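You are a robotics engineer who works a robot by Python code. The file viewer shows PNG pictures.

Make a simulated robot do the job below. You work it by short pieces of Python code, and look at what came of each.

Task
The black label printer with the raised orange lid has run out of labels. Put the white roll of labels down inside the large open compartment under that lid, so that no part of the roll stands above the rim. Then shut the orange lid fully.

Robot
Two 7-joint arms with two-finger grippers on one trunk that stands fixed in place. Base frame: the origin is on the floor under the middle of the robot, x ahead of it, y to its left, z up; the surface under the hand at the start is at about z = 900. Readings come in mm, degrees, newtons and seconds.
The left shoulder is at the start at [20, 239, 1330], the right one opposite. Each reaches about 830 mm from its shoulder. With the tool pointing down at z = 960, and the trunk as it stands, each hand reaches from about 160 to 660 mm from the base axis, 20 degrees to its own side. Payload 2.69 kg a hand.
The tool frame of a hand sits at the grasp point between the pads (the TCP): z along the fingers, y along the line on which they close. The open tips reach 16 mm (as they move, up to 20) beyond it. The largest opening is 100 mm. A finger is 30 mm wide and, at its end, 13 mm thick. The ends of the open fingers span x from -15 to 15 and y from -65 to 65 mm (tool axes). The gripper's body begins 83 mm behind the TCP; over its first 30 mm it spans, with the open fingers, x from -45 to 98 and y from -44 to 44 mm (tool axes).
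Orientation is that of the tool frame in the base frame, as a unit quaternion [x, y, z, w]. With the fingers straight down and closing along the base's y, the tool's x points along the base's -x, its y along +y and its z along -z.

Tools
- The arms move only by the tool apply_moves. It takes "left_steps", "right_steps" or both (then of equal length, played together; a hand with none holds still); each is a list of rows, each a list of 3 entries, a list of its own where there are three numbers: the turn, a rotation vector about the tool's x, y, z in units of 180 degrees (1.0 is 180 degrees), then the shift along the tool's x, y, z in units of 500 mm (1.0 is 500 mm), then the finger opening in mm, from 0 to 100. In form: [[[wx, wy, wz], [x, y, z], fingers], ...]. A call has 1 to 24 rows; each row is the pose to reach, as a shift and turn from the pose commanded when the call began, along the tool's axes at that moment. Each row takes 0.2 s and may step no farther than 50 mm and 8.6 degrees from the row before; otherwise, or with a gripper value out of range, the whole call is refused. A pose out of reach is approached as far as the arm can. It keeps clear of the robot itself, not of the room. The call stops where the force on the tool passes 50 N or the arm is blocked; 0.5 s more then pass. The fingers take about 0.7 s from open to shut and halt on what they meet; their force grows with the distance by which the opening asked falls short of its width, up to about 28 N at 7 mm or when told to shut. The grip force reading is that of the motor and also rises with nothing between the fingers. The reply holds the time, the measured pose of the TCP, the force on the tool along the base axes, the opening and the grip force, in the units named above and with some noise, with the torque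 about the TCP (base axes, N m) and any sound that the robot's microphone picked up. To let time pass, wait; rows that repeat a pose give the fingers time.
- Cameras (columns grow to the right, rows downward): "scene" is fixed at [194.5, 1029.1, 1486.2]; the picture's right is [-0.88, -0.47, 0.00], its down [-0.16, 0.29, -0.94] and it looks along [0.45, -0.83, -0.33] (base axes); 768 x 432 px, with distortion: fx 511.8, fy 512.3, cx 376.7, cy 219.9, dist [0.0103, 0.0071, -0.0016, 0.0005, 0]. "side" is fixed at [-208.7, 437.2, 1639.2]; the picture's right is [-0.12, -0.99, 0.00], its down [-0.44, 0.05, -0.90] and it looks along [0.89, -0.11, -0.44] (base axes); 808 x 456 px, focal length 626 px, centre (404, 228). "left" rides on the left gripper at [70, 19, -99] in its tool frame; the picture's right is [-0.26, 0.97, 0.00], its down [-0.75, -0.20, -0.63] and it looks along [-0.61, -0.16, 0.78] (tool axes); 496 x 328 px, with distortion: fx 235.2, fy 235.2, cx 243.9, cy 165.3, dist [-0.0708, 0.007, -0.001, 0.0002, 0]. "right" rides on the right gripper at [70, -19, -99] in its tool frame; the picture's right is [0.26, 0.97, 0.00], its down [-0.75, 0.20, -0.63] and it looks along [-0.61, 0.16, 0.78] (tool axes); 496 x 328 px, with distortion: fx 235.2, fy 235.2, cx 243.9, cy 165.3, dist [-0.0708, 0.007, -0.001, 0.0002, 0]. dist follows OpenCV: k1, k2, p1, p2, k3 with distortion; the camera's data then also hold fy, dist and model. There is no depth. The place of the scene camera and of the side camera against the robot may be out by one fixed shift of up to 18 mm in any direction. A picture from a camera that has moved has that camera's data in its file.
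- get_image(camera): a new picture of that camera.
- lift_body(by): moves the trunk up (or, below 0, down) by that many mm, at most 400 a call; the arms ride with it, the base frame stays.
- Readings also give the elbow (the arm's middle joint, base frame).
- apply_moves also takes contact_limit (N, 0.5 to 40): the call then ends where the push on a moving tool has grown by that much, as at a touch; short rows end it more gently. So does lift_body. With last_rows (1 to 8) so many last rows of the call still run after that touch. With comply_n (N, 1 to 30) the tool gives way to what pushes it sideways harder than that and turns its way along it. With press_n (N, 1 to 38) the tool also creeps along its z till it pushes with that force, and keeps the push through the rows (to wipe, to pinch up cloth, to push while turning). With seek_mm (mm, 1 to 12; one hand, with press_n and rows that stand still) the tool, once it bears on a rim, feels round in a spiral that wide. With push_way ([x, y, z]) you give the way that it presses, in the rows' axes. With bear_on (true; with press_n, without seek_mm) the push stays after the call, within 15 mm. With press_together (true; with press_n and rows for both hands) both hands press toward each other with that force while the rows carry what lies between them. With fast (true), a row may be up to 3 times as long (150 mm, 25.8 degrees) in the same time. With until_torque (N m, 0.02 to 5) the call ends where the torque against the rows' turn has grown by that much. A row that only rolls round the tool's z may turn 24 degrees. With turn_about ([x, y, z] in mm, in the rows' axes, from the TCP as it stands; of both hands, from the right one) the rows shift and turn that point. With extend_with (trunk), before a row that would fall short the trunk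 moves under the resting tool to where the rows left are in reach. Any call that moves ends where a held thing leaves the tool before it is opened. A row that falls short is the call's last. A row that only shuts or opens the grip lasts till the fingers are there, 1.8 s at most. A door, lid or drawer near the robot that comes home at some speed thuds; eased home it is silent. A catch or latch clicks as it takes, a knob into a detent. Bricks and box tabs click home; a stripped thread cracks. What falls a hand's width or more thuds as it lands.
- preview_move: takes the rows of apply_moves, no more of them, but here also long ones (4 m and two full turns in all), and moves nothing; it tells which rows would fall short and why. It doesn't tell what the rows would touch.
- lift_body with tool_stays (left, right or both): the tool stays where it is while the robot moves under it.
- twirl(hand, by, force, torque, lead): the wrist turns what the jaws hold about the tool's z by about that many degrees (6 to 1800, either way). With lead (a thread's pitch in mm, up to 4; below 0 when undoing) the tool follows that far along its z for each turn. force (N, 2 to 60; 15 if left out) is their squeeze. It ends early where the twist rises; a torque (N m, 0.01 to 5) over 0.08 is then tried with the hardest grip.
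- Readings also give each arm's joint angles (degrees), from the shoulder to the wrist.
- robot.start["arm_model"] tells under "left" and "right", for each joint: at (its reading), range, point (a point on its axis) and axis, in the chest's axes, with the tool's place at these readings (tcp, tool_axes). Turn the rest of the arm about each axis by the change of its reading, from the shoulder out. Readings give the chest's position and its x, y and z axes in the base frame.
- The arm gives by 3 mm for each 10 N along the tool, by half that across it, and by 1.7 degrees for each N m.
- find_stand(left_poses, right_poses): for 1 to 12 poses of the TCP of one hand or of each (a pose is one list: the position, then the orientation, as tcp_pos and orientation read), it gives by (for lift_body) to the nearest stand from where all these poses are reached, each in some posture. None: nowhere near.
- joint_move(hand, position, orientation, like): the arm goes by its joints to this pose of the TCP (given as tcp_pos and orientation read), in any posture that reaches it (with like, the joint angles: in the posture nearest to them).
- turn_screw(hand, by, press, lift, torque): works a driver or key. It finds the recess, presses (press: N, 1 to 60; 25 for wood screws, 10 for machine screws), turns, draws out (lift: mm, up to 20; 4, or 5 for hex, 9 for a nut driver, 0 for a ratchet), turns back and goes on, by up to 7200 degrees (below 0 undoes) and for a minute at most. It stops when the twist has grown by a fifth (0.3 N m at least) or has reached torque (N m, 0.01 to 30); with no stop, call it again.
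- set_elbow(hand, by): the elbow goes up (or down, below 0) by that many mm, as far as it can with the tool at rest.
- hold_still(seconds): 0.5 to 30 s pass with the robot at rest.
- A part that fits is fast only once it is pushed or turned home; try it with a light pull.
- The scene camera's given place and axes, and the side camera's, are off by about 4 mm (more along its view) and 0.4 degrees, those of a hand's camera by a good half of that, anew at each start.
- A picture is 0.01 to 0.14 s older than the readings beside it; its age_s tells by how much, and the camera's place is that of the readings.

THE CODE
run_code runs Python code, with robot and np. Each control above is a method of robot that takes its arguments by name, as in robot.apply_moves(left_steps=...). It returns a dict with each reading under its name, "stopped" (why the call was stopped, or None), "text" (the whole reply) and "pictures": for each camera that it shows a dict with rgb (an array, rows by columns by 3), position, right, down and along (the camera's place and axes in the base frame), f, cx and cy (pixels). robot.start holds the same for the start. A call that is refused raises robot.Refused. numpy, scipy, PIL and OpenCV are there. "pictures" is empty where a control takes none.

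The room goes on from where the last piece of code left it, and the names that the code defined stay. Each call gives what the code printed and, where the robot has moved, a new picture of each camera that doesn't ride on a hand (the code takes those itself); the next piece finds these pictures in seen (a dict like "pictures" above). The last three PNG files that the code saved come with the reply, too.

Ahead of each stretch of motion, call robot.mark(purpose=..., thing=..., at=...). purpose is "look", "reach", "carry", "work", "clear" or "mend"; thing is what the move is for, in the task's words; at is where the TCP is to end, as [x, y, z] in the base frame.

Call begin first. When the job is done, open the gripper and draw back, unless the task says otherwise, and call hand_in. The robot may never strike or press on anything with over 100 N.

Request:
begin()

```text
The code runs in /workdir/runs/start0.
t: 0.0
left_tcp_pos: [365.7, 408.6, 1362.9]
left_orientation: [0.001, 1.0, -0.002, 0.0]
left_contact_force: [0.4, -0.2, 0.1]
left_torque: [0.01, 0.0, -0.02]
left_finger_gap: 100.2
left_grasp_force: 0.1
left_joint angles: [169.8, -2.8, -34.3, 102.5, 9.3, -70.1, -36.6]
left_elbow: [100.7, 238.2, 1645.2]
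right_tcp_pos: [431.1, 14.2, 1337.8]
right_orientation: [0.001, 1.0, -0.002, 0.0]
right_contact_force: [0.3, -0.7, -0.5]
right_torque: [0.01, 0.03, 0.0]
right_finger_gap: 100.0
right_grasp_force: 0.0
right_joint angles: [153.7, -7.8, 39.3, 80.9, -12.0, -73.5, 42.1]
right_elbow: [181.6, -176.5, 1601.8]
trunk travel left (down, up): [-557.0, 133.0]
chest position: [23.0, -0.3, 1329.2]
chest axes: [[0.9999, -0.0005, -0.0172], [0.0005, 1.0, 0.0], [0.0172, 0.0, 0.9999]]
at 0 s; pictures: scene, side
```

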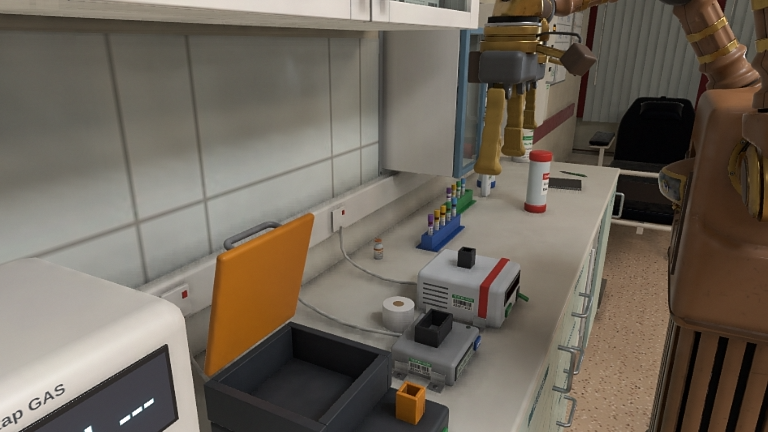

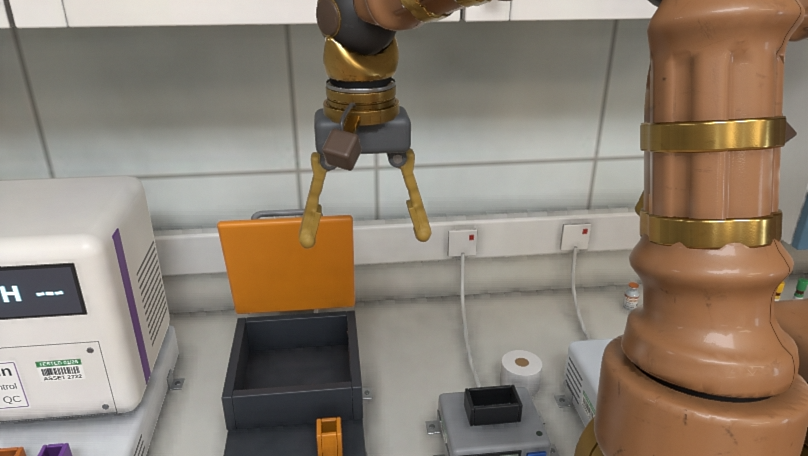

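```python
from PIL import Image
import cv2, json
print(robot.start.keys())
P={}
for c in ['scene','side','left','right']:
    r=robot.get_image(camera=c)
    P[c]=r['pictures'][c]
    print(c,{k:(v if k!='rgb' else v.shape) for k,v in P[c].items()})
def save(c,name,box=None,s=3,pic=None):
    im=Image.fromarray((pic or P[c])['rgb'].astype(np.uint8))
    if box: im=im.crop(box)
    im=im.resize((int(im.width*s),int(im.height*s)),Image.BICUBIC); im.save(name)
save('left','l.png',s=2.5);save('right','r.png',s=2.5);save('scene','sc.png',s=2)
print(robot.start['arm_model'])
```

```text
dict_keys(['stopped', 'text', 't', 'left_tcp_pos', 'left_orientation', 'left_contact_force', 'left_torque', 'left_finger_gap', 'left_grasp_force', 'left_joint angles', 'left_elbow', 'right_tcp_pos', 'right_orientation', 'right_contact_force', 'right_torque', 'right_finger_gap', 'right_grasp_force', 'right_joint angles', 'right_elbow', 'trunk travel left (down, up)', 'chest position', 'chest axes', 'pictures', 'arm_model'])
scene {'position': array([ 194.5, 1029.1, 1486.2]), 'right': array([-0.8809, -0.4734,  0.    ]), 'down': array([-0.1565,  0.2912, -0.9438]), 'along': array([ 0.4468, -0.8313, -0.3306]), 'f': 511.8, 'cx': 376.7, 'cy': 219.9, 'fy': 512.3, 'dist': array([ 0.0103,  0.0071, -0.0016,  0.0005,  0.    ]), 'model': 'radial', 'age_s': 0.016, 'rgb': (432, 768, 3)}
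side {'position': array([-208.7,  437.2, 1639.2]), 'right': array([-0.1237, -0.9923,  0.    ]), 'down': array([-0.4392,  0.0548, -0.8967]), 'along': array([ 0.8898, -0.1109, -0.4426]), 'f': 626.4, 'cx': 404.0, 'cy': 228.0, 'age_s': 0.027, 'rgb': (456, 808, 3)}
left {'position': array([ 293.9,  427.2, 1459.9]), 'right': array([ 0.259 ,  0.9659, -0.004 ]), 'down': array([ 0.7502, -0.1985,  0.6307]), 'along': array([ 0.6084, -0.1664, -0.776 ]), 'f': 235.2, 'cx': 243.9, 'cy': 165.3, 'fy': 235.2, 'dist': array([-0.0708,  0.007 , -0.001 ,  0.0002,  0.    ]), 'model': 'radial', 'age_s': 0.028, 'rgb': (328, 496, 3)}
right {'position': array([ 361.3,   -4.9, 1436.5]), 'right': array([-0.258 ,  0.9661, -0.0035]), 'down': array([0.7505, 0.2028, 0.629 ]), 'along': array([ 0.6084,  0.1596, -0.7775]), 'f': 235.2, 'cx': 243.9, 'cy': 165.3, 'fy': 235.2, 'dist': array([-0.0708,  0.007 , -0.001 ,  0.0002,  0.    ]), 'model': 'radial', 'age_s': 0.031, 'rgb': (328, 496, 3)}
{'left': {'at': [169.79, -2.83, -34.26, 102.47, 9.3, -70.14, -36.63], 'range': [[-66.0, 170.0], [-23.0, 147.0], [-147.0, 147.0], [2.0, 144.0], [-164.0, 164.0], [-115.0, 115.0], [-172.0, 172.0]], 'point': [[-2.9, 169.7, 0.4], [-2.9, 238.7, 0.4], [12.6, 234.0, 95.8], [73.0, 239.4, 315.2], [155.8, 294.9, 312.9], [310.9, 408.2, 249.1], [312.8, 408.0, 194.1]], 'axis': [[0.0, -1.0, 0.0], [-0.9871, 0.0, 0.1604], [-0.1602, 0.0494, -0.9859], [-0.5492, 0.8254, 0.1306], [-0.7663, -0.5597, 0.3154], [0.5958, -0.8028, 0.023], [-0.0342, 0.0032, 0.9994]], 'slides': [False, False, False, False, False, False, False], 'tcp': [317.9, 407.5, 44.2], 'tool_axes': [[-0.9994, 0.0005, -0.0342], [0.0006, 1.0, -0.0032], [0.0342, -0.0032, -0.9994]]}, 'right': {'at': [153.65, -7.77, 39.32, 80.87, -12.05, -73.5, 42.07], 'range': [[-66.0, 170.0], [-23.0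, 147.0], [-147.0, 147.0], [2.0, 144.0], [-164.0, 164.0], [-115.0, 115.0], [-172.0, 172.0]], 'point': [[-2.9, -169.9, 0.4], [-2.9, -238.9, 0.4], [38.1, -225.8, 87.0], [153.5, -176.7, 277.0], [231.5, -114.7, 280.1], [377.4, 15.1, 227.2], [379.3, 15.0, 172.3]], 'axis': [[0.0, -1.0, 0.0], [0.9036, 0.0, -0.4283], [0.4244, 0.1351, 0.8953], [-0.6174, 0.7665, 0.177], [0.7213, 0.6414, -0.2614], [0.6693, -0.7426, 0.025], [0.0341, -0.0028, -0.9994]], 'slides': [False, False, False, False, False, False, False], 'tcp': [384.4, 14.6, 22.4], 'tool_axes': [[-0.9994, 0.0004, -0.0342], [0.0005, 1.0, -0.0028], [0.0341, -0.0028, -0.9994]]}}
at 0 s; pictures: l.png, r.png, sc.png
```

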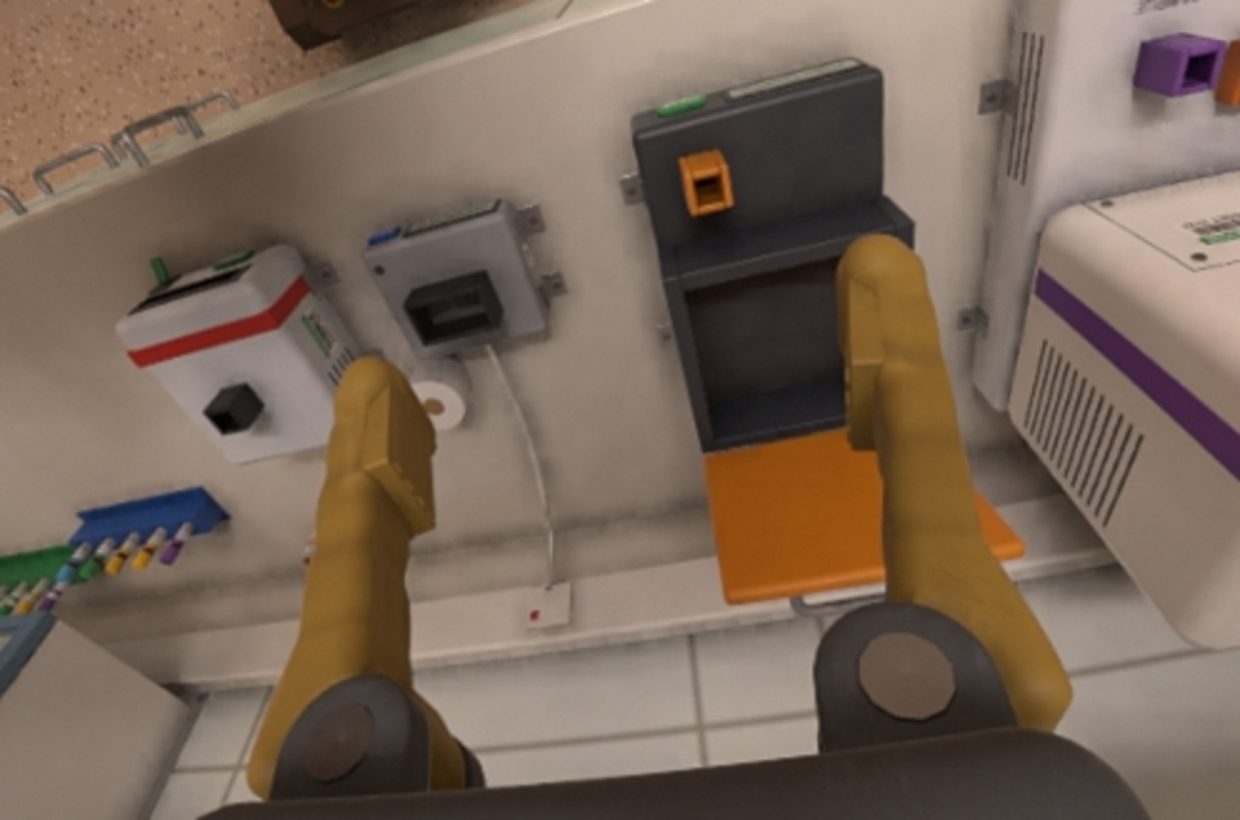

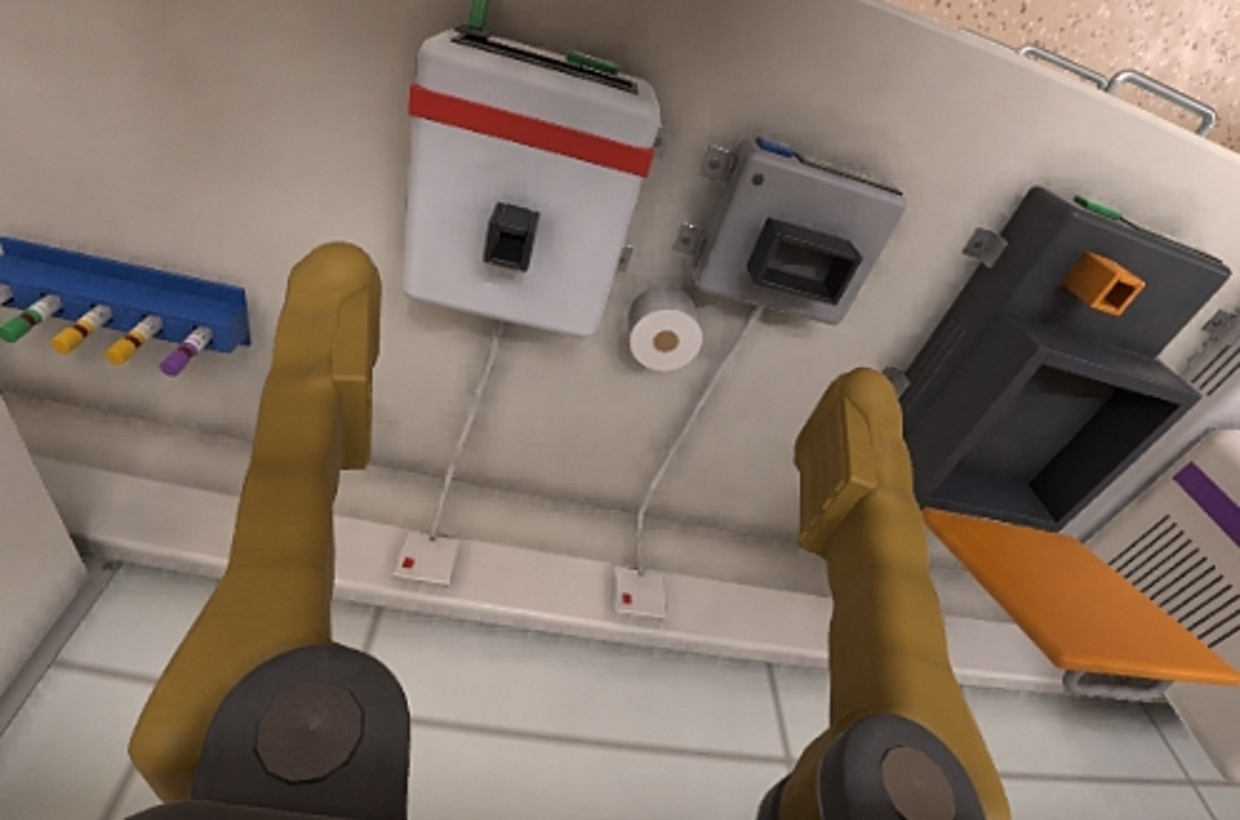

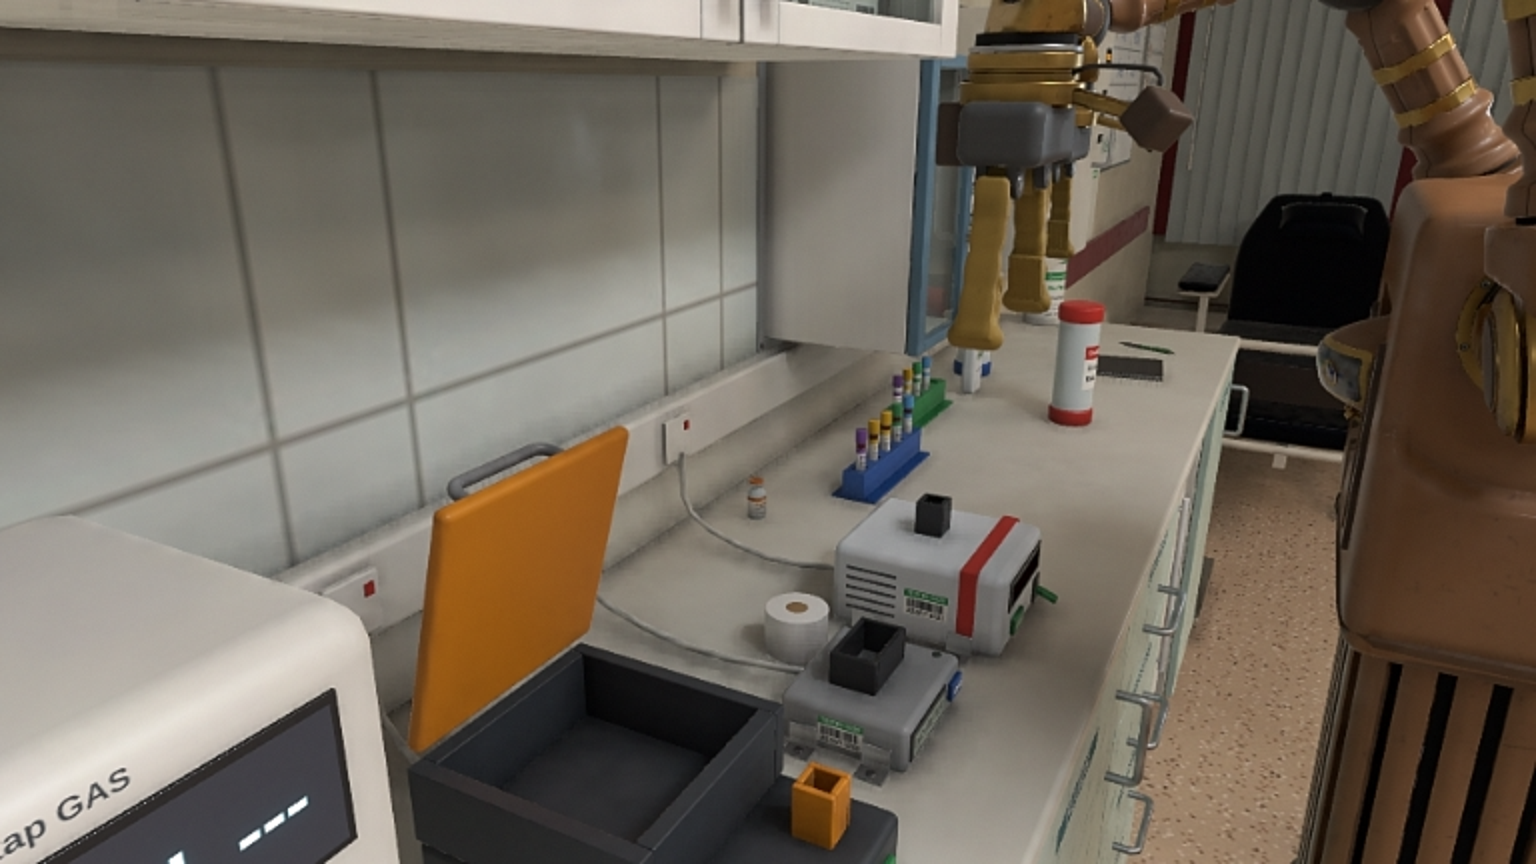

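```python
from PIL import ImageDraw
def zoom(pic,name,box,s=6,step=10,gain=1.0):
    a=np.clip(255*(pic['rgb']/255.)**(1/gain),0,255).astype(np.uint8)
    im=Image.fromarray(a).crop(box); im=im.resize((im.width*s,im.height*s),Image.BICUBIC)
    d=ImageDraw.Draw(im)
    for x in range((box[0]//step+1)*step,box[2],step):
        X=(x-box[0]+.5)*s; d.line([X,0,X,6],fill=(0,255,255)); d.text((X-8,8),str(x),fill=(0,255,255))
    for y in range((box[1]//step+1)*step,box[3],step):
        Y=(y-box[1]+.5)*s; d.line([0,Y,6,Y],fill=(0,255,255)); d.text((8,Y-5),str(y),fill=(0,255,255))
    im.save(name)
zoom(P['scene'],'a.png',(190,200,460,432),5,gain=1.5)
zoom(P['side'],'b.png',(200,195,400,456),5,gain=1.5)
zoom(P['left'],'c.png',(230,10,430,260),5,gain=1.5)
```

```text
at 0 s; pictures: a.png, b.png, c.png
```

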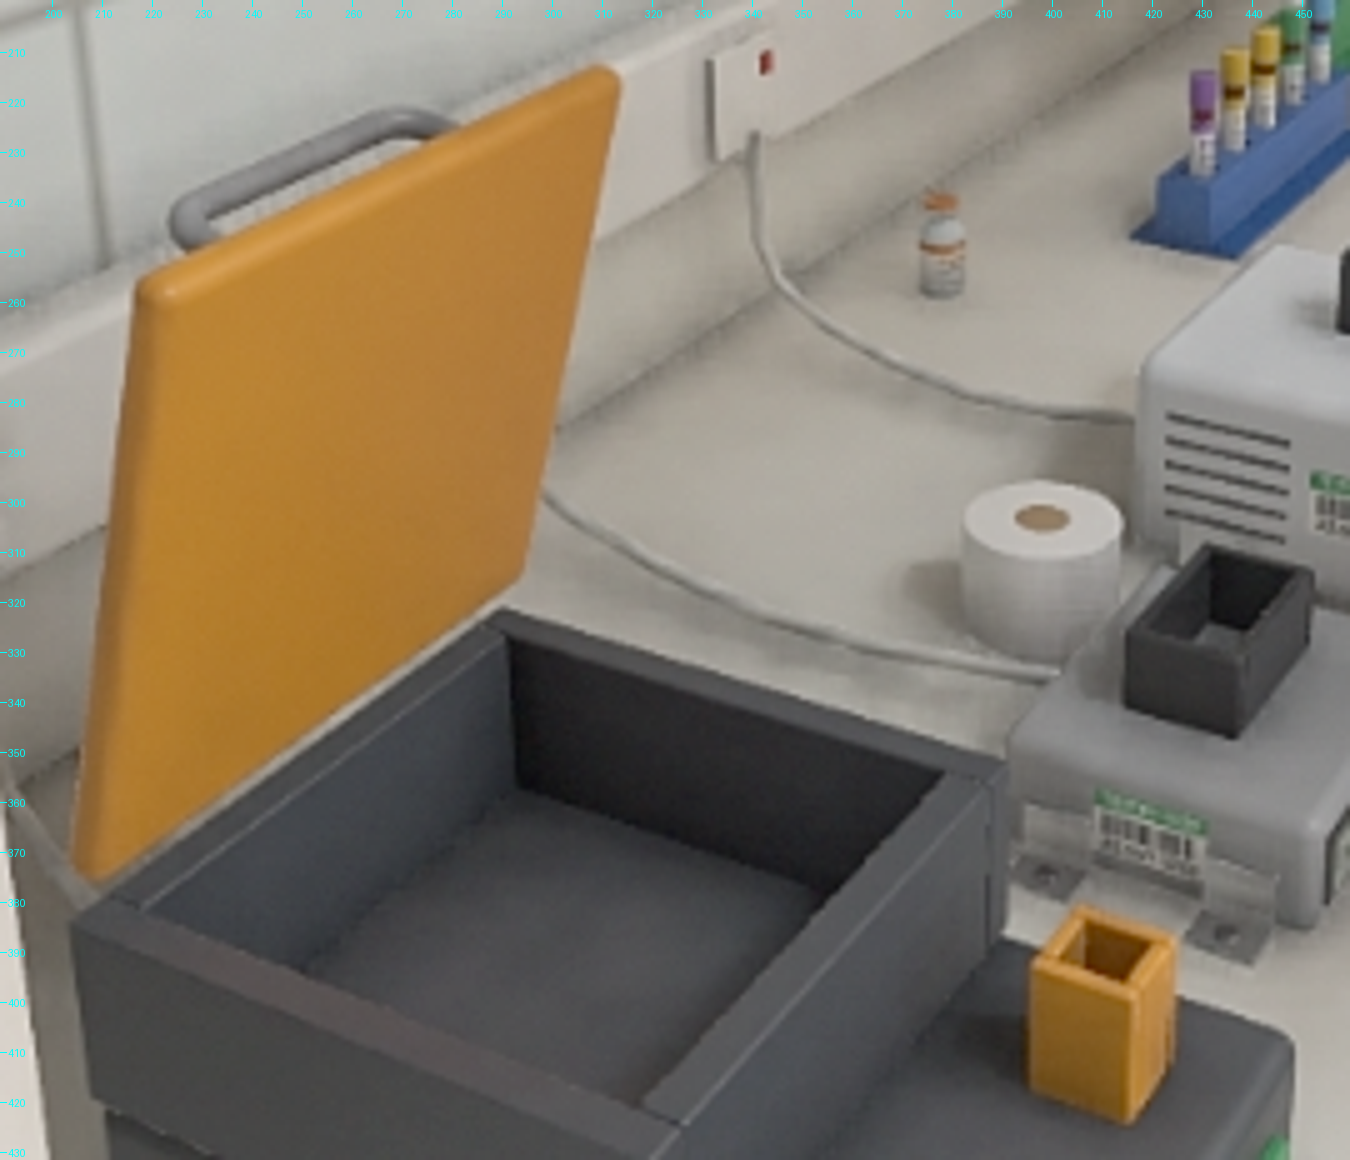

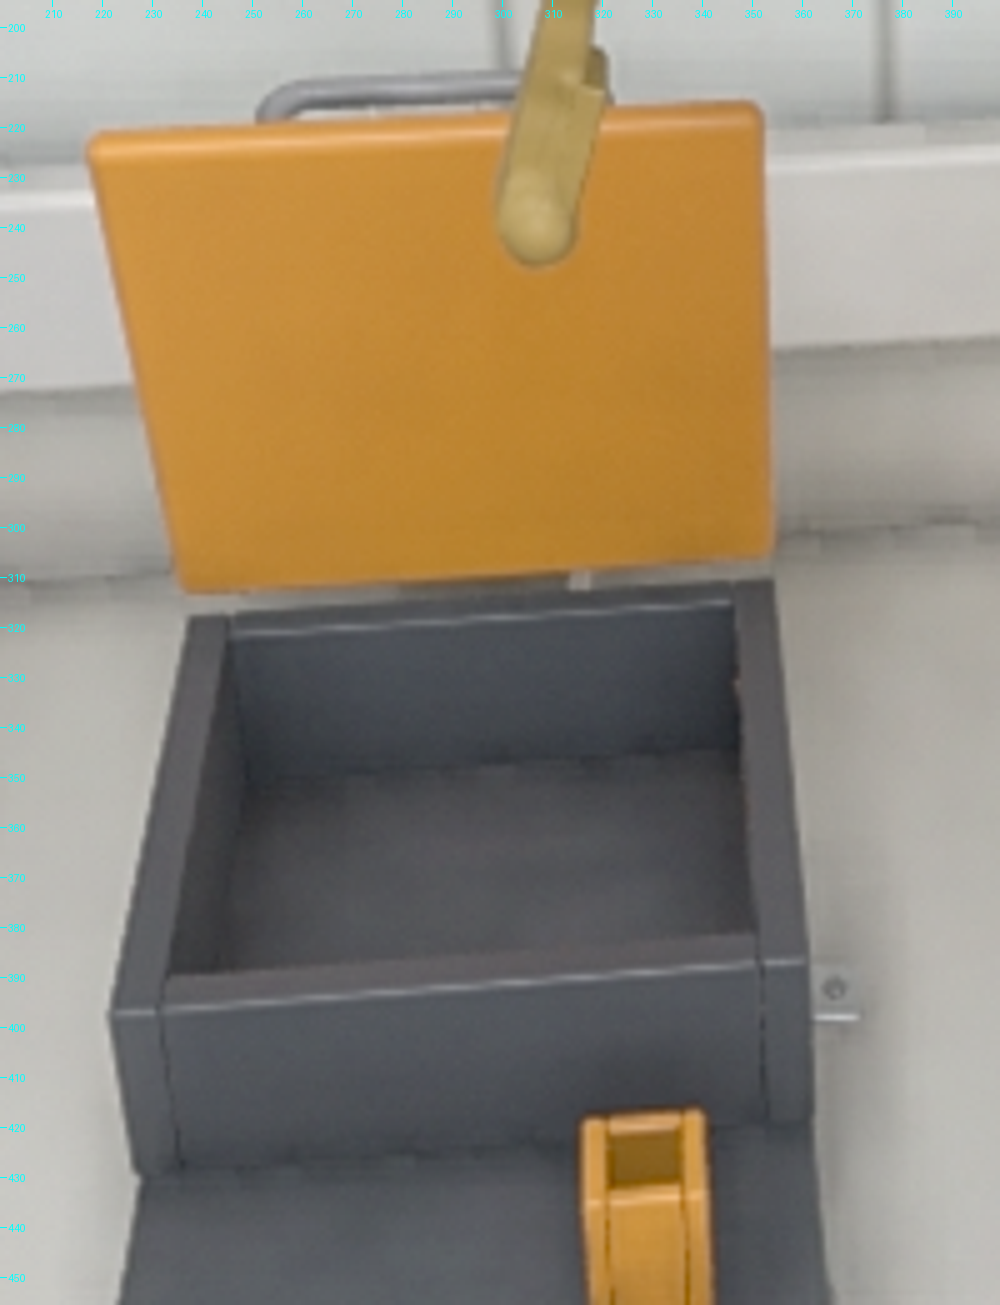

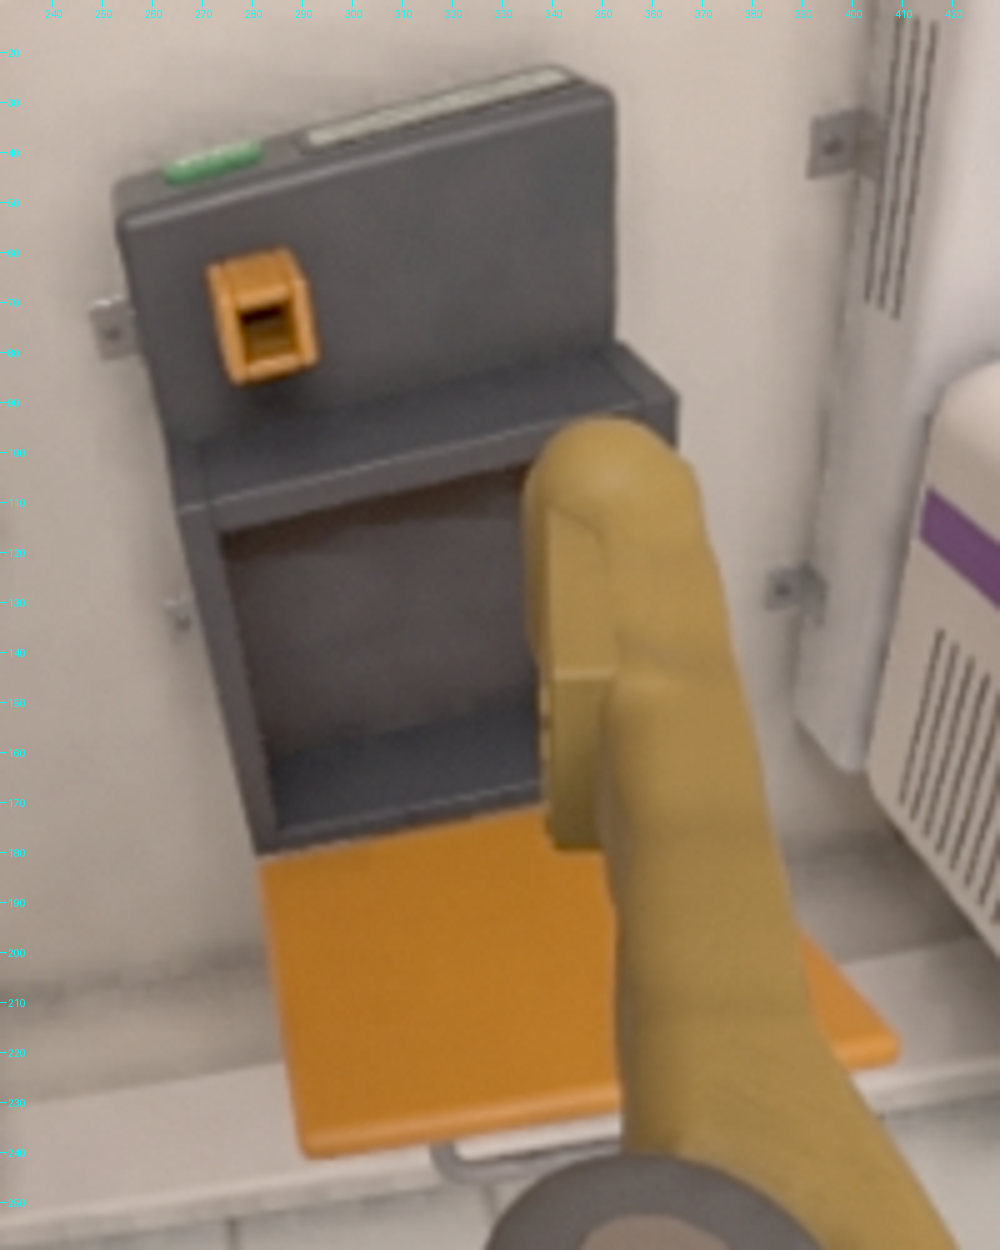

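```python
zoom(P['right'],'a.png',(230,40,496,295),5,gain=1.5)
zoom(P['side'],'b.png',(420,320,620,456),7,gain=1.0)
zoom(P['left'],'c.png',(110,70,240,190),8,gain=1.2)
```

```text
at 0 s; pictures: a.png, b.png, c.png
```

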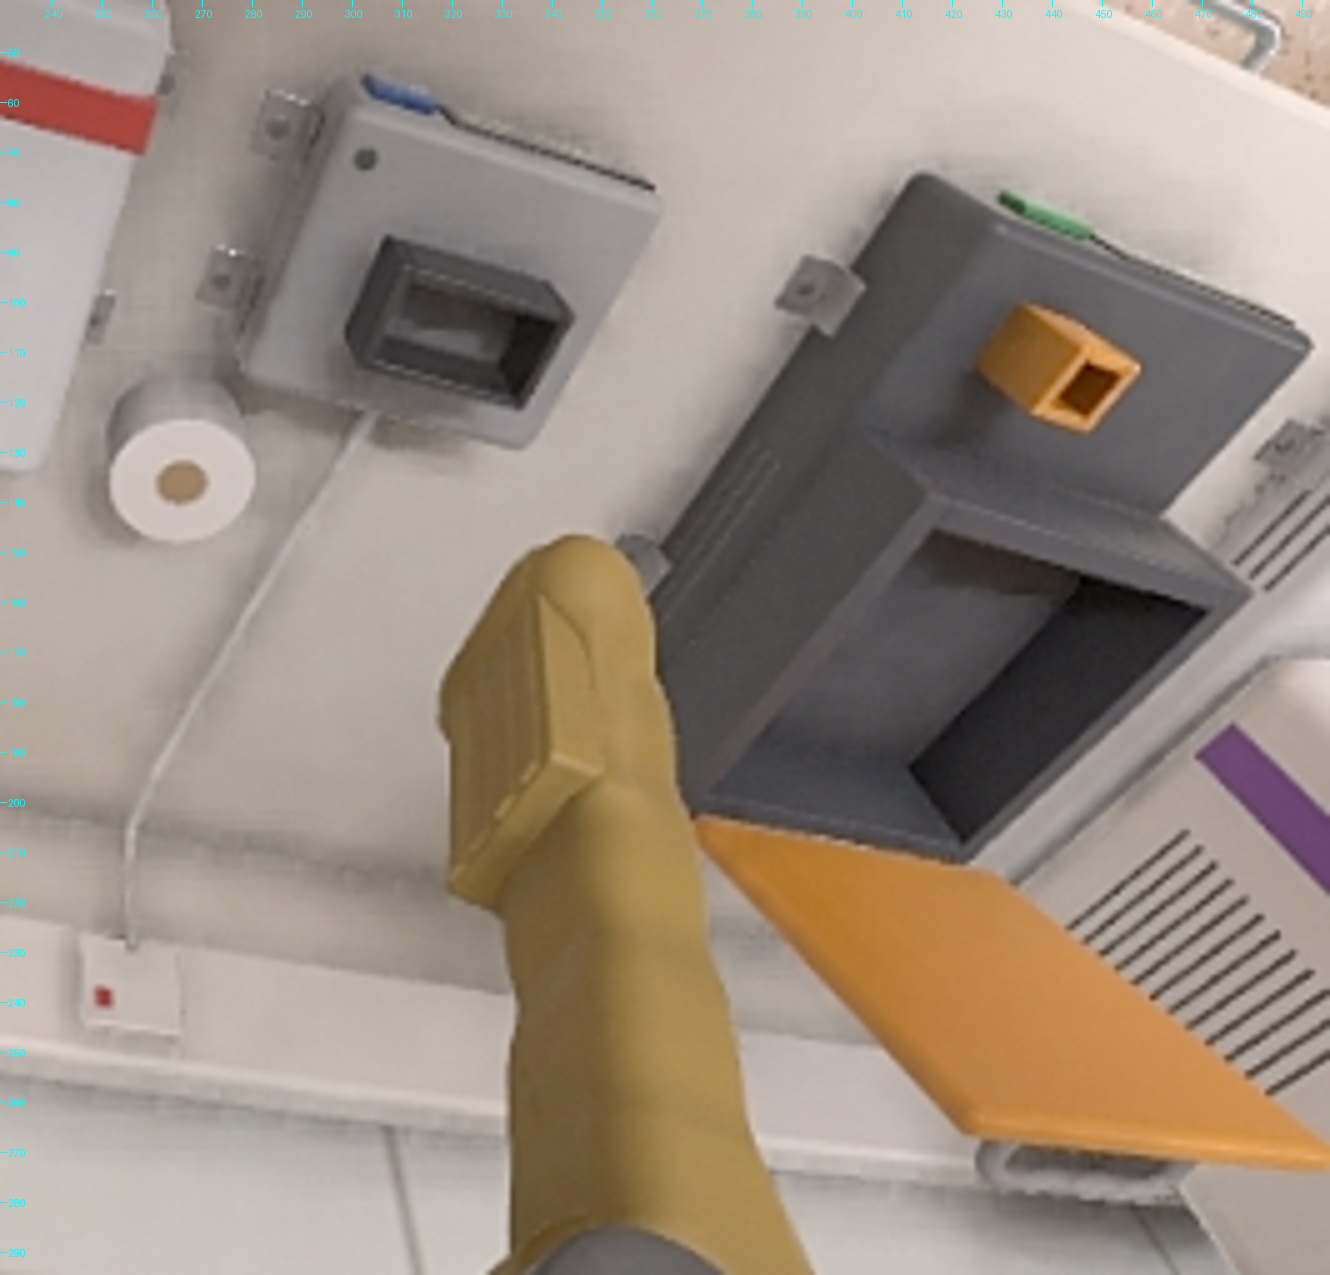

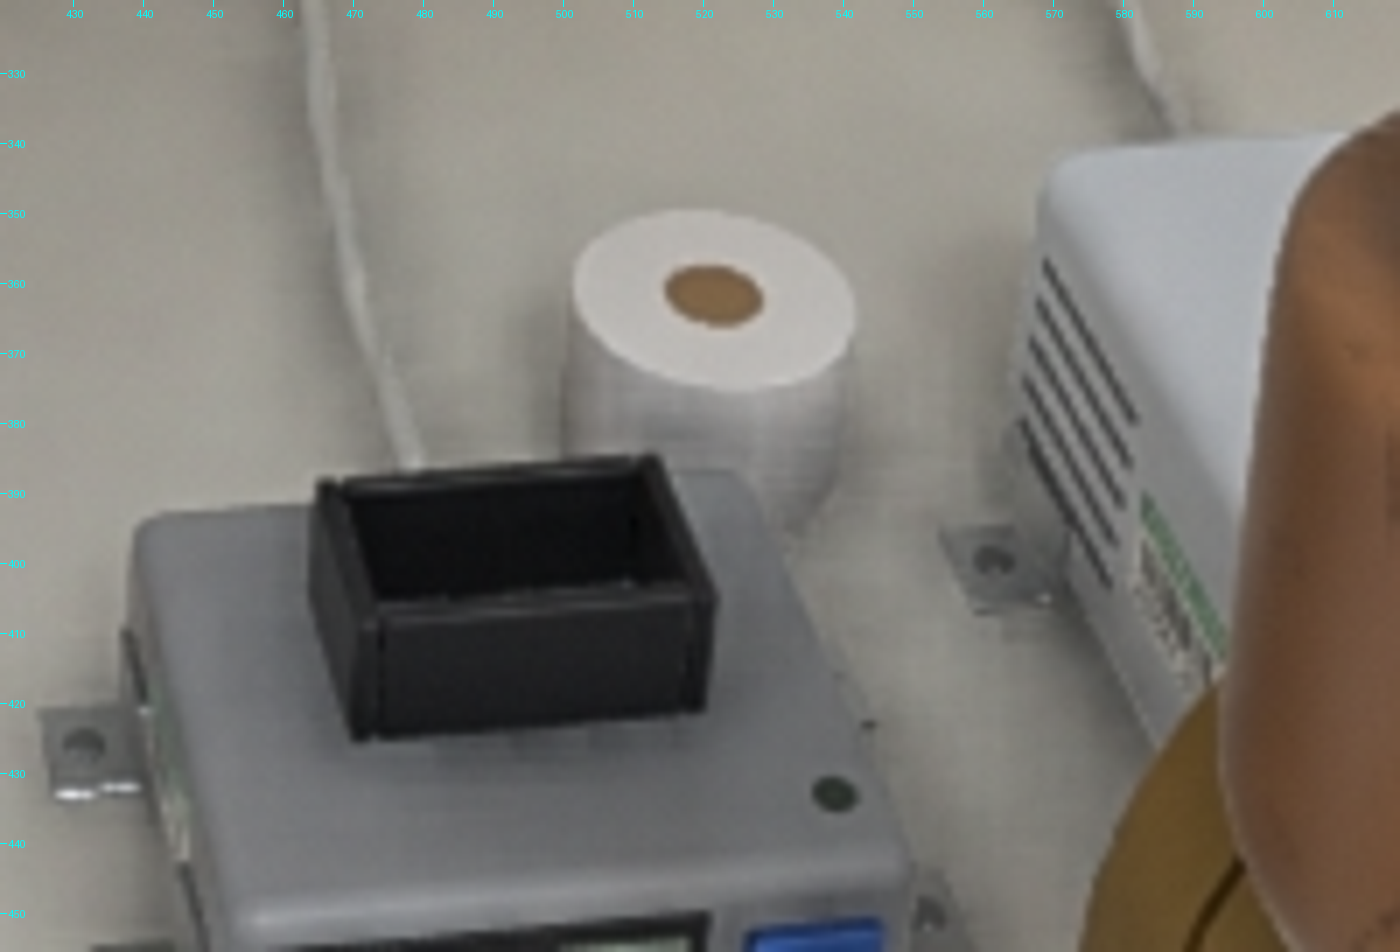

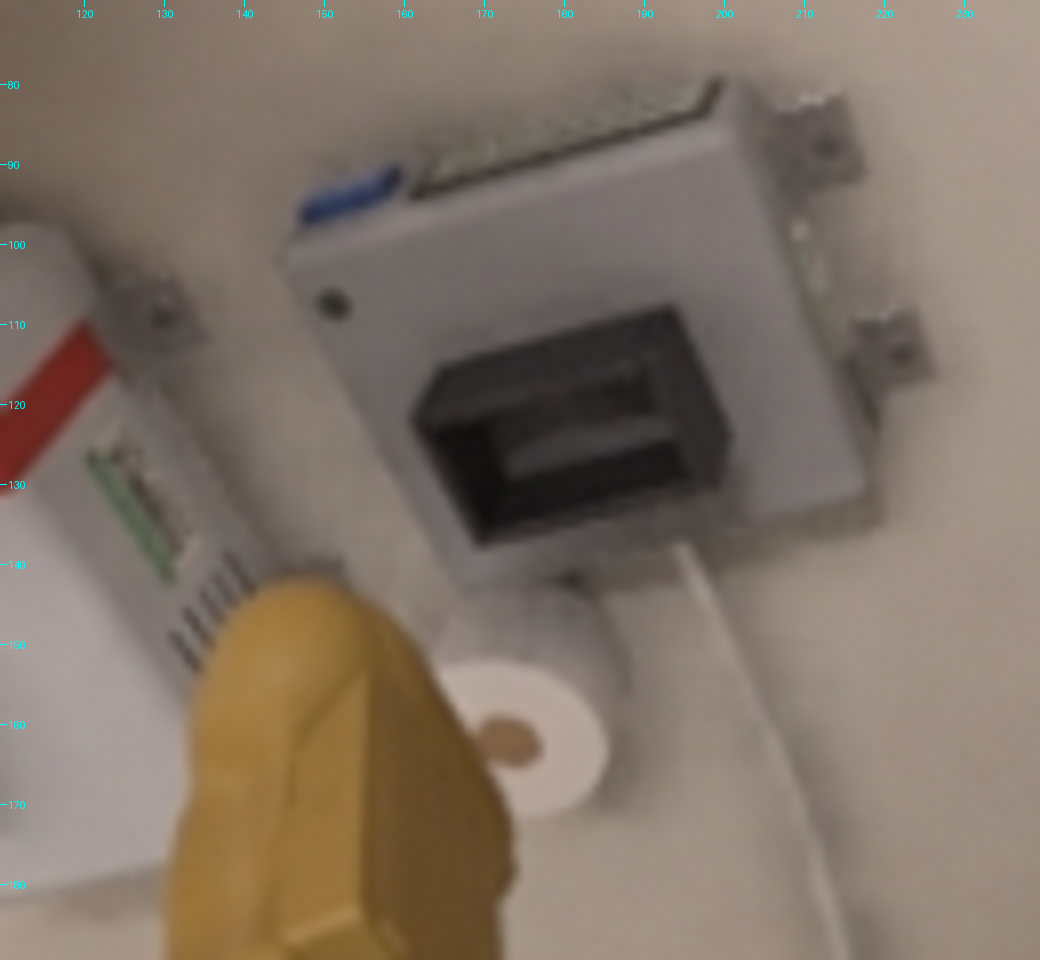

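```python
from scipy.spatial.transform import Rotation as Rot
from scipy.optimize import least_squares
def K(p): return np.array([[p['f'],0,p['cx']],[0,p.get('fy',p['f']),p['cy']],[0,0,1.]])
def Dd(p): return np.array(p.get('dist',np.zeros(5)),float)
def Rc(p):
    M=np.array([p['right'],p['down'],p['along']],float); u,_,v=np.linalg.svd(M); return u@v
def proj(p,X):
    X=np.atleast_2d(np.array(X,float)); Xc=(X-p['position'])@Rc(p).T
    return cv2.projectPoints(Xc,np.zeros(3),np.zeros(3),K(p),Dd(p))[0].reshape(-1,2)
def ray(p,uv):
    n=cv2.undistortPoints(np.array([[uv]],float),K(p),Dd(p)).ravel()
    d=Rc(p).T@np.array([n[0],n[1],1]); return d/np.linalg.norm(d)
def onz(p,uv,z):
    d=ray(p,uv); return p['position']+d*(z-p['position'][2])/d[2]
def tri(obs):
    A=np.zeros((3,3));b=np.zeros(3)
    for p,uv in obs:
        d=ray(p,uv);M=np.eye(3)-np.outer(d,d);A+=M;b+=M@p['position']
    X=np.linalg.solve(A,b); return X,[np.round(proj(p,X)[0]-uv,1) for p,uv in obs]
def Z(c,b0,b1,s): return lambda x,y:(c,np.array([b0+x/s-.5,b1+y/s-.5]))
sc=Z('scene',190,200,5); s1=Z('side',200,195,5); s2=Z('side',420,320,7); l1=Z('left',230,10,5); l2=Z('left',110,70,8); r1=Z('right',230,40,5); l0=Z('left',0,0,2.5); r0=Z('right',0,0,2.5); s0=Z('side',.5,.5,1)
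O={'core':[sc(1042,518),s2(714,296),l2(509,741),r1(181,482)],
'oBR':[sc(500,607),s1(774,582),l1(256,856)],
'oFR':[sc(1008,768),s1(808,958),l1(180,511),r1(930,494)],
'oBL':[sc(73,918),s1(190,617),r1(965,864)],
'oFL':[s1(110,1015),l1(679,397),r1(1254,594)],
'iBR':[sc(510,637),s1(733,602),l1(276,830)],
'iFR':[sc(945,770),s1(757,935),l1(220,535),r1(933,531)],
'iBL':[sc(145,907),s1(228,635),r1(964,845)],
'iFL':[s1(167,975),r1(1207,612)],
'fBR':[sc(517,785),s1(740,748)],
'fBL':[s1(247,782),r1(910,767)],
'org':[sc(1102,947),s1(645,1155),l1(268,335),r1(1090,388)],
'dot':[s2(835,794),l2(333,304),r1(365,159),('scene',np.array([468,326.8]))],
'gLB':[sc(1047,875),s2(84,745),l2(902,351)],
'gLF':[sc(1228,935),l2(826,146)],
'gRF':[s2(930,912),r1(277,127)],
'rB':[s2(993,561),r1(98,320)],
'rF':[l2(162,316),r1(167,82)],
'pRF':[l1(113,333),r1(804,289)],
'pRB':[l1(181,622),s1(835,989)],
'mF':[l1(833,147),r1(1285,446)],
'sw1':[r1(103,997),l0(534,615),s0(471,237)],
'sw2':[r0(408,563),s0(585,232),sc(765,62)],
'bBR':[sc(1205,547),s2(657,456),l2(480,548)],
'bFR':[sc(1313,572),s2(718,595),l2(412,421)],
'bBL':[sc(1127,632),s2(318,482),r1(522,408)],
}
names=list(O); cams=['scene','side','left','right']
X0={}
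for n in names:
    X0[n],e=tri([(P[c],uv) for c,uv in O[n]]); print(n,X0[n].round(1),e)
def adj(p,v):
    q=dict(p); q['position']=p['position']+v[:3]; M=Rot.from_rotvec(np.radians(v[3:6])).as_matrix()
    for k in ['right','down','along']: q[k]=M@p[k]
    return q
sig={'scene':(10,.4),'side':(10,.4),'left':(2,.3),'right':(2,.3)}
def res(v):
    C={c:adj(P[c],v[6*i:6*i+6]) for i,c in enumerate(cams)}; r=[]
    for j,n in enumerate(names):
        X=v[24+3*j:27+3*j]
        for c,uv in O[n]: r+=list((proj(C[c],X)[0]-uv)/.6)
    for i,c in enumerate(cams): r+=list(v[6*i:6*i+3]/sig[c][0])+list(v[6*i+3:6*i+6]/sig[c][1])
    return np.array(r)
sol=least_squares(res,np.r_[np.zeros(24),np.concatenate([X0[n] for n in names])],loss='soft_l1')
C={c:adj(P[c],sol.x[6*i:6*i+6]) for i,c in enumerate(cams)}
ADJ={c:sol.x[6*i:6*i+6] for i,c in enumerate(cams)}
print(sol.x[:24].reshape(4,6).round(2))
XX={}
for j,n in enumerate(names):
    XX[n],e=tri([(C[c],uv) for c,uv in O[n]]); print(n,XX[n].round(1),e)
```

```text
core [636.1 124.2 943.8] [array([-3.4, -1.9]), array([0.5, 0.9]), array([-0.8,  0.1]), array([ 1.1, -2.5])]
oBR [ 701.6  410.7 1028.7] [array([-1.1, -2.1]), array([-0.2,  1.6]), array([-0.2, -0.5])]
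oFR [ 510.   410.7 1025.9] [array([-4.9, -3.2]), array([0. , 1.5]), array([-0.8, -0.3]), array([ 1.5, -2.8])]
oBL [ 709.1  605.9 1026.9] [array([-4. , -2.8]), array([1.9, 1. ]), array([ 1. , -1.6])]
oFL [ 515.3  609.9 1024.6] [array([ 0.3, -0.2]), array([0.7, 1.3]), array([ 0.2, -1.3])]
iBR [ 687.2  424.3 1029.4] [array([-1.3, -2.8]), array([0.4, 2.6]), array([ 0.4, -0.4])]
iFR [ 524.5  424.2 1026.6] [array([-4.5, -2.1]), array([ 0.4, -0.1]), array([-0.8, -0.2]), array([ 1.5, -3. ])]
iBL [ 695.2  592.1 1027.3] [array([-4.1, -3.3]), array([1.7, 1.3]), array([ 1. , -1.7])]
iFL [ 532.9  596.9 1024. ] [array([-0.3, -0.8]), array([-0.2, -0.5])]
fBR [686.3 425.6 969.9] [array([-0.8, -2. ]), array([-0.3,  2.1])]
fBL [701.2 596.2 965.8] [array([-0.2, -0.5]), array([-0.1, -0.3])]
org [ 453.6  459.1 1010.5] [array([-4.6, -2.8]), array([0.5, 0.9]), array([-0.2, -0.9]), array([ 1.1, -2.3])]
dot [468.5 147.8 944.3] [array([0.4, 1.1]), array([-0.5, -0.4]), array([ 1.1, -3.2]), array([-4.2, -1.9])]
gLB [545.1 298.5 901.4] [array([-2.4, -2.5]), array([-0. ,  1.8]), array([-0.3, -1.4])]
gLF [474.1 295.4 895.5] [array([-2.8, -1.4]), array([-0.9, -2.1])]
gRF [482.6 118.7 895.7] [array([-0.9, -0.7]), array([-0.4, -0.7])]
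rB [590.6  66.2 896.7] [array([-1.3, -1.1]), array([-0.5, -1. ])]
rF [475.7  66.4 898.8] [array([0.4, 0.8]), array([ 0.2, -1.1])]
pRF [480.  396.3 896.7] [array([0.5, 1.3]), array([ 0.4, -1.3])]
pRB [635.2 396.1 907.9] [array([ 0.4, -0.1]), array([ 0.6, -0.1])]
mF [476.2 727.3 897.1] [array([0.3, 1.4]), array([ 0.4, -1.1])]
sw1 [ 911.1  159.2 1052. ] [array([ 0.2, -1.4]), array([0. , 1.6]), array([-0.1,  0.5])]
sw2 [ 900.9  -81.7 1055.2] [array([ 0.8, -2.7]), array([ 0.5, -0.2]), array([-1.5, -2.1])]
bBR [537.6 171.5 979.2] [array([-2.4, -2.3]), array([-0.4,  1.9]), array([-0.9, -1.5])]
bFR [492.2 171.3 979.5] [array([-2.7, -2.2]), array([-0.6,  1.9]), array([-1.2, -1.7])]
bBL [540.7 246.4 978.7] [array([-3.7, -2.4]), array([0.8, 1.1]), array([ 1.1, -2.9])]
[[10.08  2.32  1.09 -0.12  0.07  0.27]
 [ 5.29  4.34 -2.6  -0.28  0.06 -0.07]
 [-0.35 -0.11  1.25  0.06 -0.33  0.02]
 [-0.13 -0.14 -1.16 -0.03  0.14  0.02]]
core [642.8 124.  941.6] [array([0.2, 0.1]), array([0.1, 0.2]), array([0. , 0.1]), array([0. , 0.2])]
oBR [ 714.6  410.6 1023.5] [array([0.2, 0.4]), array([-0.2, -0.2]), array([-0.1,  0.2])]
oFR [ 515.1  411.8 1024.4] [array([-0.3, -0.5]), array([-0.5,  0.5]), array([-0.3, -0. ]), array([ 0. , -0.1])]
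oBL [ 714.6  608.6 1024.6] [array([-0.1,  0.3]), array([ 0.3, -0. ]), array([0.1, 0.1])]
oFL [ 516.2  610.1 1024.1] [array([-0.2, -0.2]), array([-0.1,  0.1]), array([-0. , -0.2])]
iBR [ 699.7  424.4 1024.3] [array([ 0.1, -0.2]), array([0.4, 0.8]), array([0.4, 0.4])]
iFR [ 529.7  425.5 1024.9] [array([-0. ,  0.6]), array([-0.2, -1.1]), array([-0.3,  0. ]), array([ 0.1, -0.4])]
iBL [ 700.6  594.7 1025. ] [array([-0.2, -0.2]), array([0.1, 0.3]), array([0.1, 0.1])]
iFL [ 531.7  595.8 1023.7] [array([-0. , -0.1]), array([-0. , -0.1])]
fBR [700.6 424.7 964.1] [array([0.1, 0.1]), array([ 0. , -0.2])]
fBL [699.3 594.7 965.4] [array([-0., -0.]), array([-0., -0.])]
org [ 458.3  460.1 1009.2] [array([0.4, 0.1]), array([ 0. , -0.1]), array([ 0.1, -0.4]), array([-0.4,  0.5])]
dot [473.6 147.9 943.7] [array([0.4, 0. ]), array([0.2, 0. ]), array([0.1, 0.1]), array([0.1, 0. ])]
gLB [555.1 297.1 896.8] [array([-0.1, -0.2]), array([0.1, 0.1]), array([ 0. , -0.1])]
gLF [482.9 295.7 895.4] [array([-0.3, -0.2]), array([-0.1, -0.2])]
gRF [481.7 119.1 897.4] [array([0.1, 0.1]), array([0. , 0.1])]
rB [589.1  66.7 898.5] [array([-0.4, -0.3]), array([-0.2, -0.3])]
rF [476.4  66.1 899.4] [array([-0.1, -0.1]), array([-0. ,  0.2])]
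pRF [481.  396.4 895.7] [array([0. , 0.1]), array([ 0. , -0.1])]
pRB [644.9 395.8 900.1] [array([ 0.3, -0.1]), array([ 0.5, -0.1])]
mF [477.6 729.8 894.5] [array([0. , 0.1]), array([ 0., -0.])]
sw1 [ 912.7  159.4 1051.8] [array([ 0. , -0.1]), array([0.1, 0.2]), array([0.1, 0.2])]
sw2 [ 915.7  -84.6 1049.4] [array([-0.1, -0.4]), array([-0.4, -0.6]), array([0.1, 0.1])]
bBR [548.  168.9 975.1] [array([-0.1, -0.2]), array([0.1, 0.2]), array([ 0.1, -0. ])]
bFR [501.7 169.1 976.1] [array([-0.1, -0. ]), array([-0.2,  0.1]), array([-0.2, -0. ])]
bBL [546.7 247.5 976.9] [array([0.1, 0. ]), array([0.1, 0.2]), array([0. , 0.2])]
at 0 s; pictures: none, as the robot has not moved
```

```python
def T(*obs):
    X,e=tri([(C[c],uv) for c,uv in obs]); return X.round(1),e
print('lid TR',T(sc(608,80),s1(752,114),l1(312,1145),r1(970,1120)))
print('lid TL',T(sc(155,292),s1(100,146),l1(888,1046)))
print('lid BR',T(sc(520,575),s1(772,553),l1(260,866),r1(700,820)))
print('lid BL',T(sc(98,876),s1(182,590),r1(1005,880)))
print('handle L corner',T(sc(186,212),s1(277,99)))
print('handle R corner',T(sc(405,120),l1(452,1174),r1(993,1180)))
# roll
for o in [s2(573,290),s2(856,305),s2(700,209),s2(730,390),r1(109,482),r1(255,480),r1(183,419),r1(180,542),sc(962,520),sc(1123,520)]:
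    X=onz(C[o[0]],o[1],941.6); print(o[0],X.round(1),np.linalg.norm(X-XX['core']).round(1))
# neighbours
print('grey back right',onz(C['right'],r1(243,378)[1],943),'back left',onz(C['right'],r1(525,448)[1],943))
print('red dev top back left',T(r0(597,336),s2(1045,160),sc(1140,372)))
def overlay(pic,name,box,s,lines,gain=1.3):
    a=np.clip(255*(pic['rgb']/255.)**(1/gain),0,255).astype(np.uint8)
    im=Image.fromarray(a).crop(box); im=im.resize((im.width*s,im.height*s),Image.BICUBIC); d=ImageDraw.Draw(im)
    for L in lines:
        uv=(proj(pic,L)-np.array(box[:2])+.5)*s; d.line([tuple(u) for u in uv],fill=(255,0,0))
    im.save(name)
def circ(c,r,z): 
    a=np.linspace(0,2*np.pi,50); return np.c_[c[0]+r*np.cos(a),c[1]+r*np.sin(a),np.full(50,z)]
L=[circ(XX['core'],35,941.6),circ(XX['core'],35,895)]
overlay(C['scene'],'a.png',(360,280,440,350),10,L)
overlay(C['right'],'b.png',(235,100,300,160),10,L)
```

```text
lid TR (array([ 657.3,  414.2, 1230.2]), [array([-0.6, -0.2]), array([-0.3,  0.3]), array([-0.7,  0.3]), array([ 0.4, -0.4])])
lid TL (array([ 656.7,  606.6, 1230.5]), [array([0.4, 0.4]), array([-0.4,  0.3]), array([-0.1,  0.7])])
lid BR (array([ 703.5,  412.3, 1042.2]), [array([ 0.2, -0.6]), array([-0.8,  0.2]), array([-0. ,  0.1]), array([-0.4, -0.3])])
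lid BL (array([ 701.2,  608.9, 1045. ]), [array([ 0.1, -0.5]), array([-0.5, -0.2]), array([-0.3, -0.4])])
handle L corner (array([ 693.7,  558.2, 1227.6]), [array([0.3, 0.7]), array([ 0. , -0.6])])
handle R corner (array([ 697.1,  463.3, 1226.9]), [array([-0.2, -1.2]), array([0.6, 0.6]), array([-0.5, -1.6])])
side [649.9 158.5 941.6] 35.2
side [635.7  89.8 941.6] 34.9
side [678.1 117.3 941.6] 35.9
side [607.9 130.7 941.6] 35.5
right [651.5  89.6 941.6] 35.4
right [631.6 158.4 941.6] 36.1
right [608.9 113.7 941.6] 35.4
right [676.3 134.4 941.6] 35.0
scene [673.5 142.3 941.6] 35.7
scene [611.2 108.2 941.6] 35.4
grey back right [580.72349005 133.38054659 943.        ] back left [579.15017972 277.80462402 943.        ]
red dev top back left (array([628.9,  50.9, 986.4]), [array([-0.5,  0.4]), array([-1. ,  0.6]), array([ 0.5, -0.3])])
at 0 s; pictures: a.png, b.png
```

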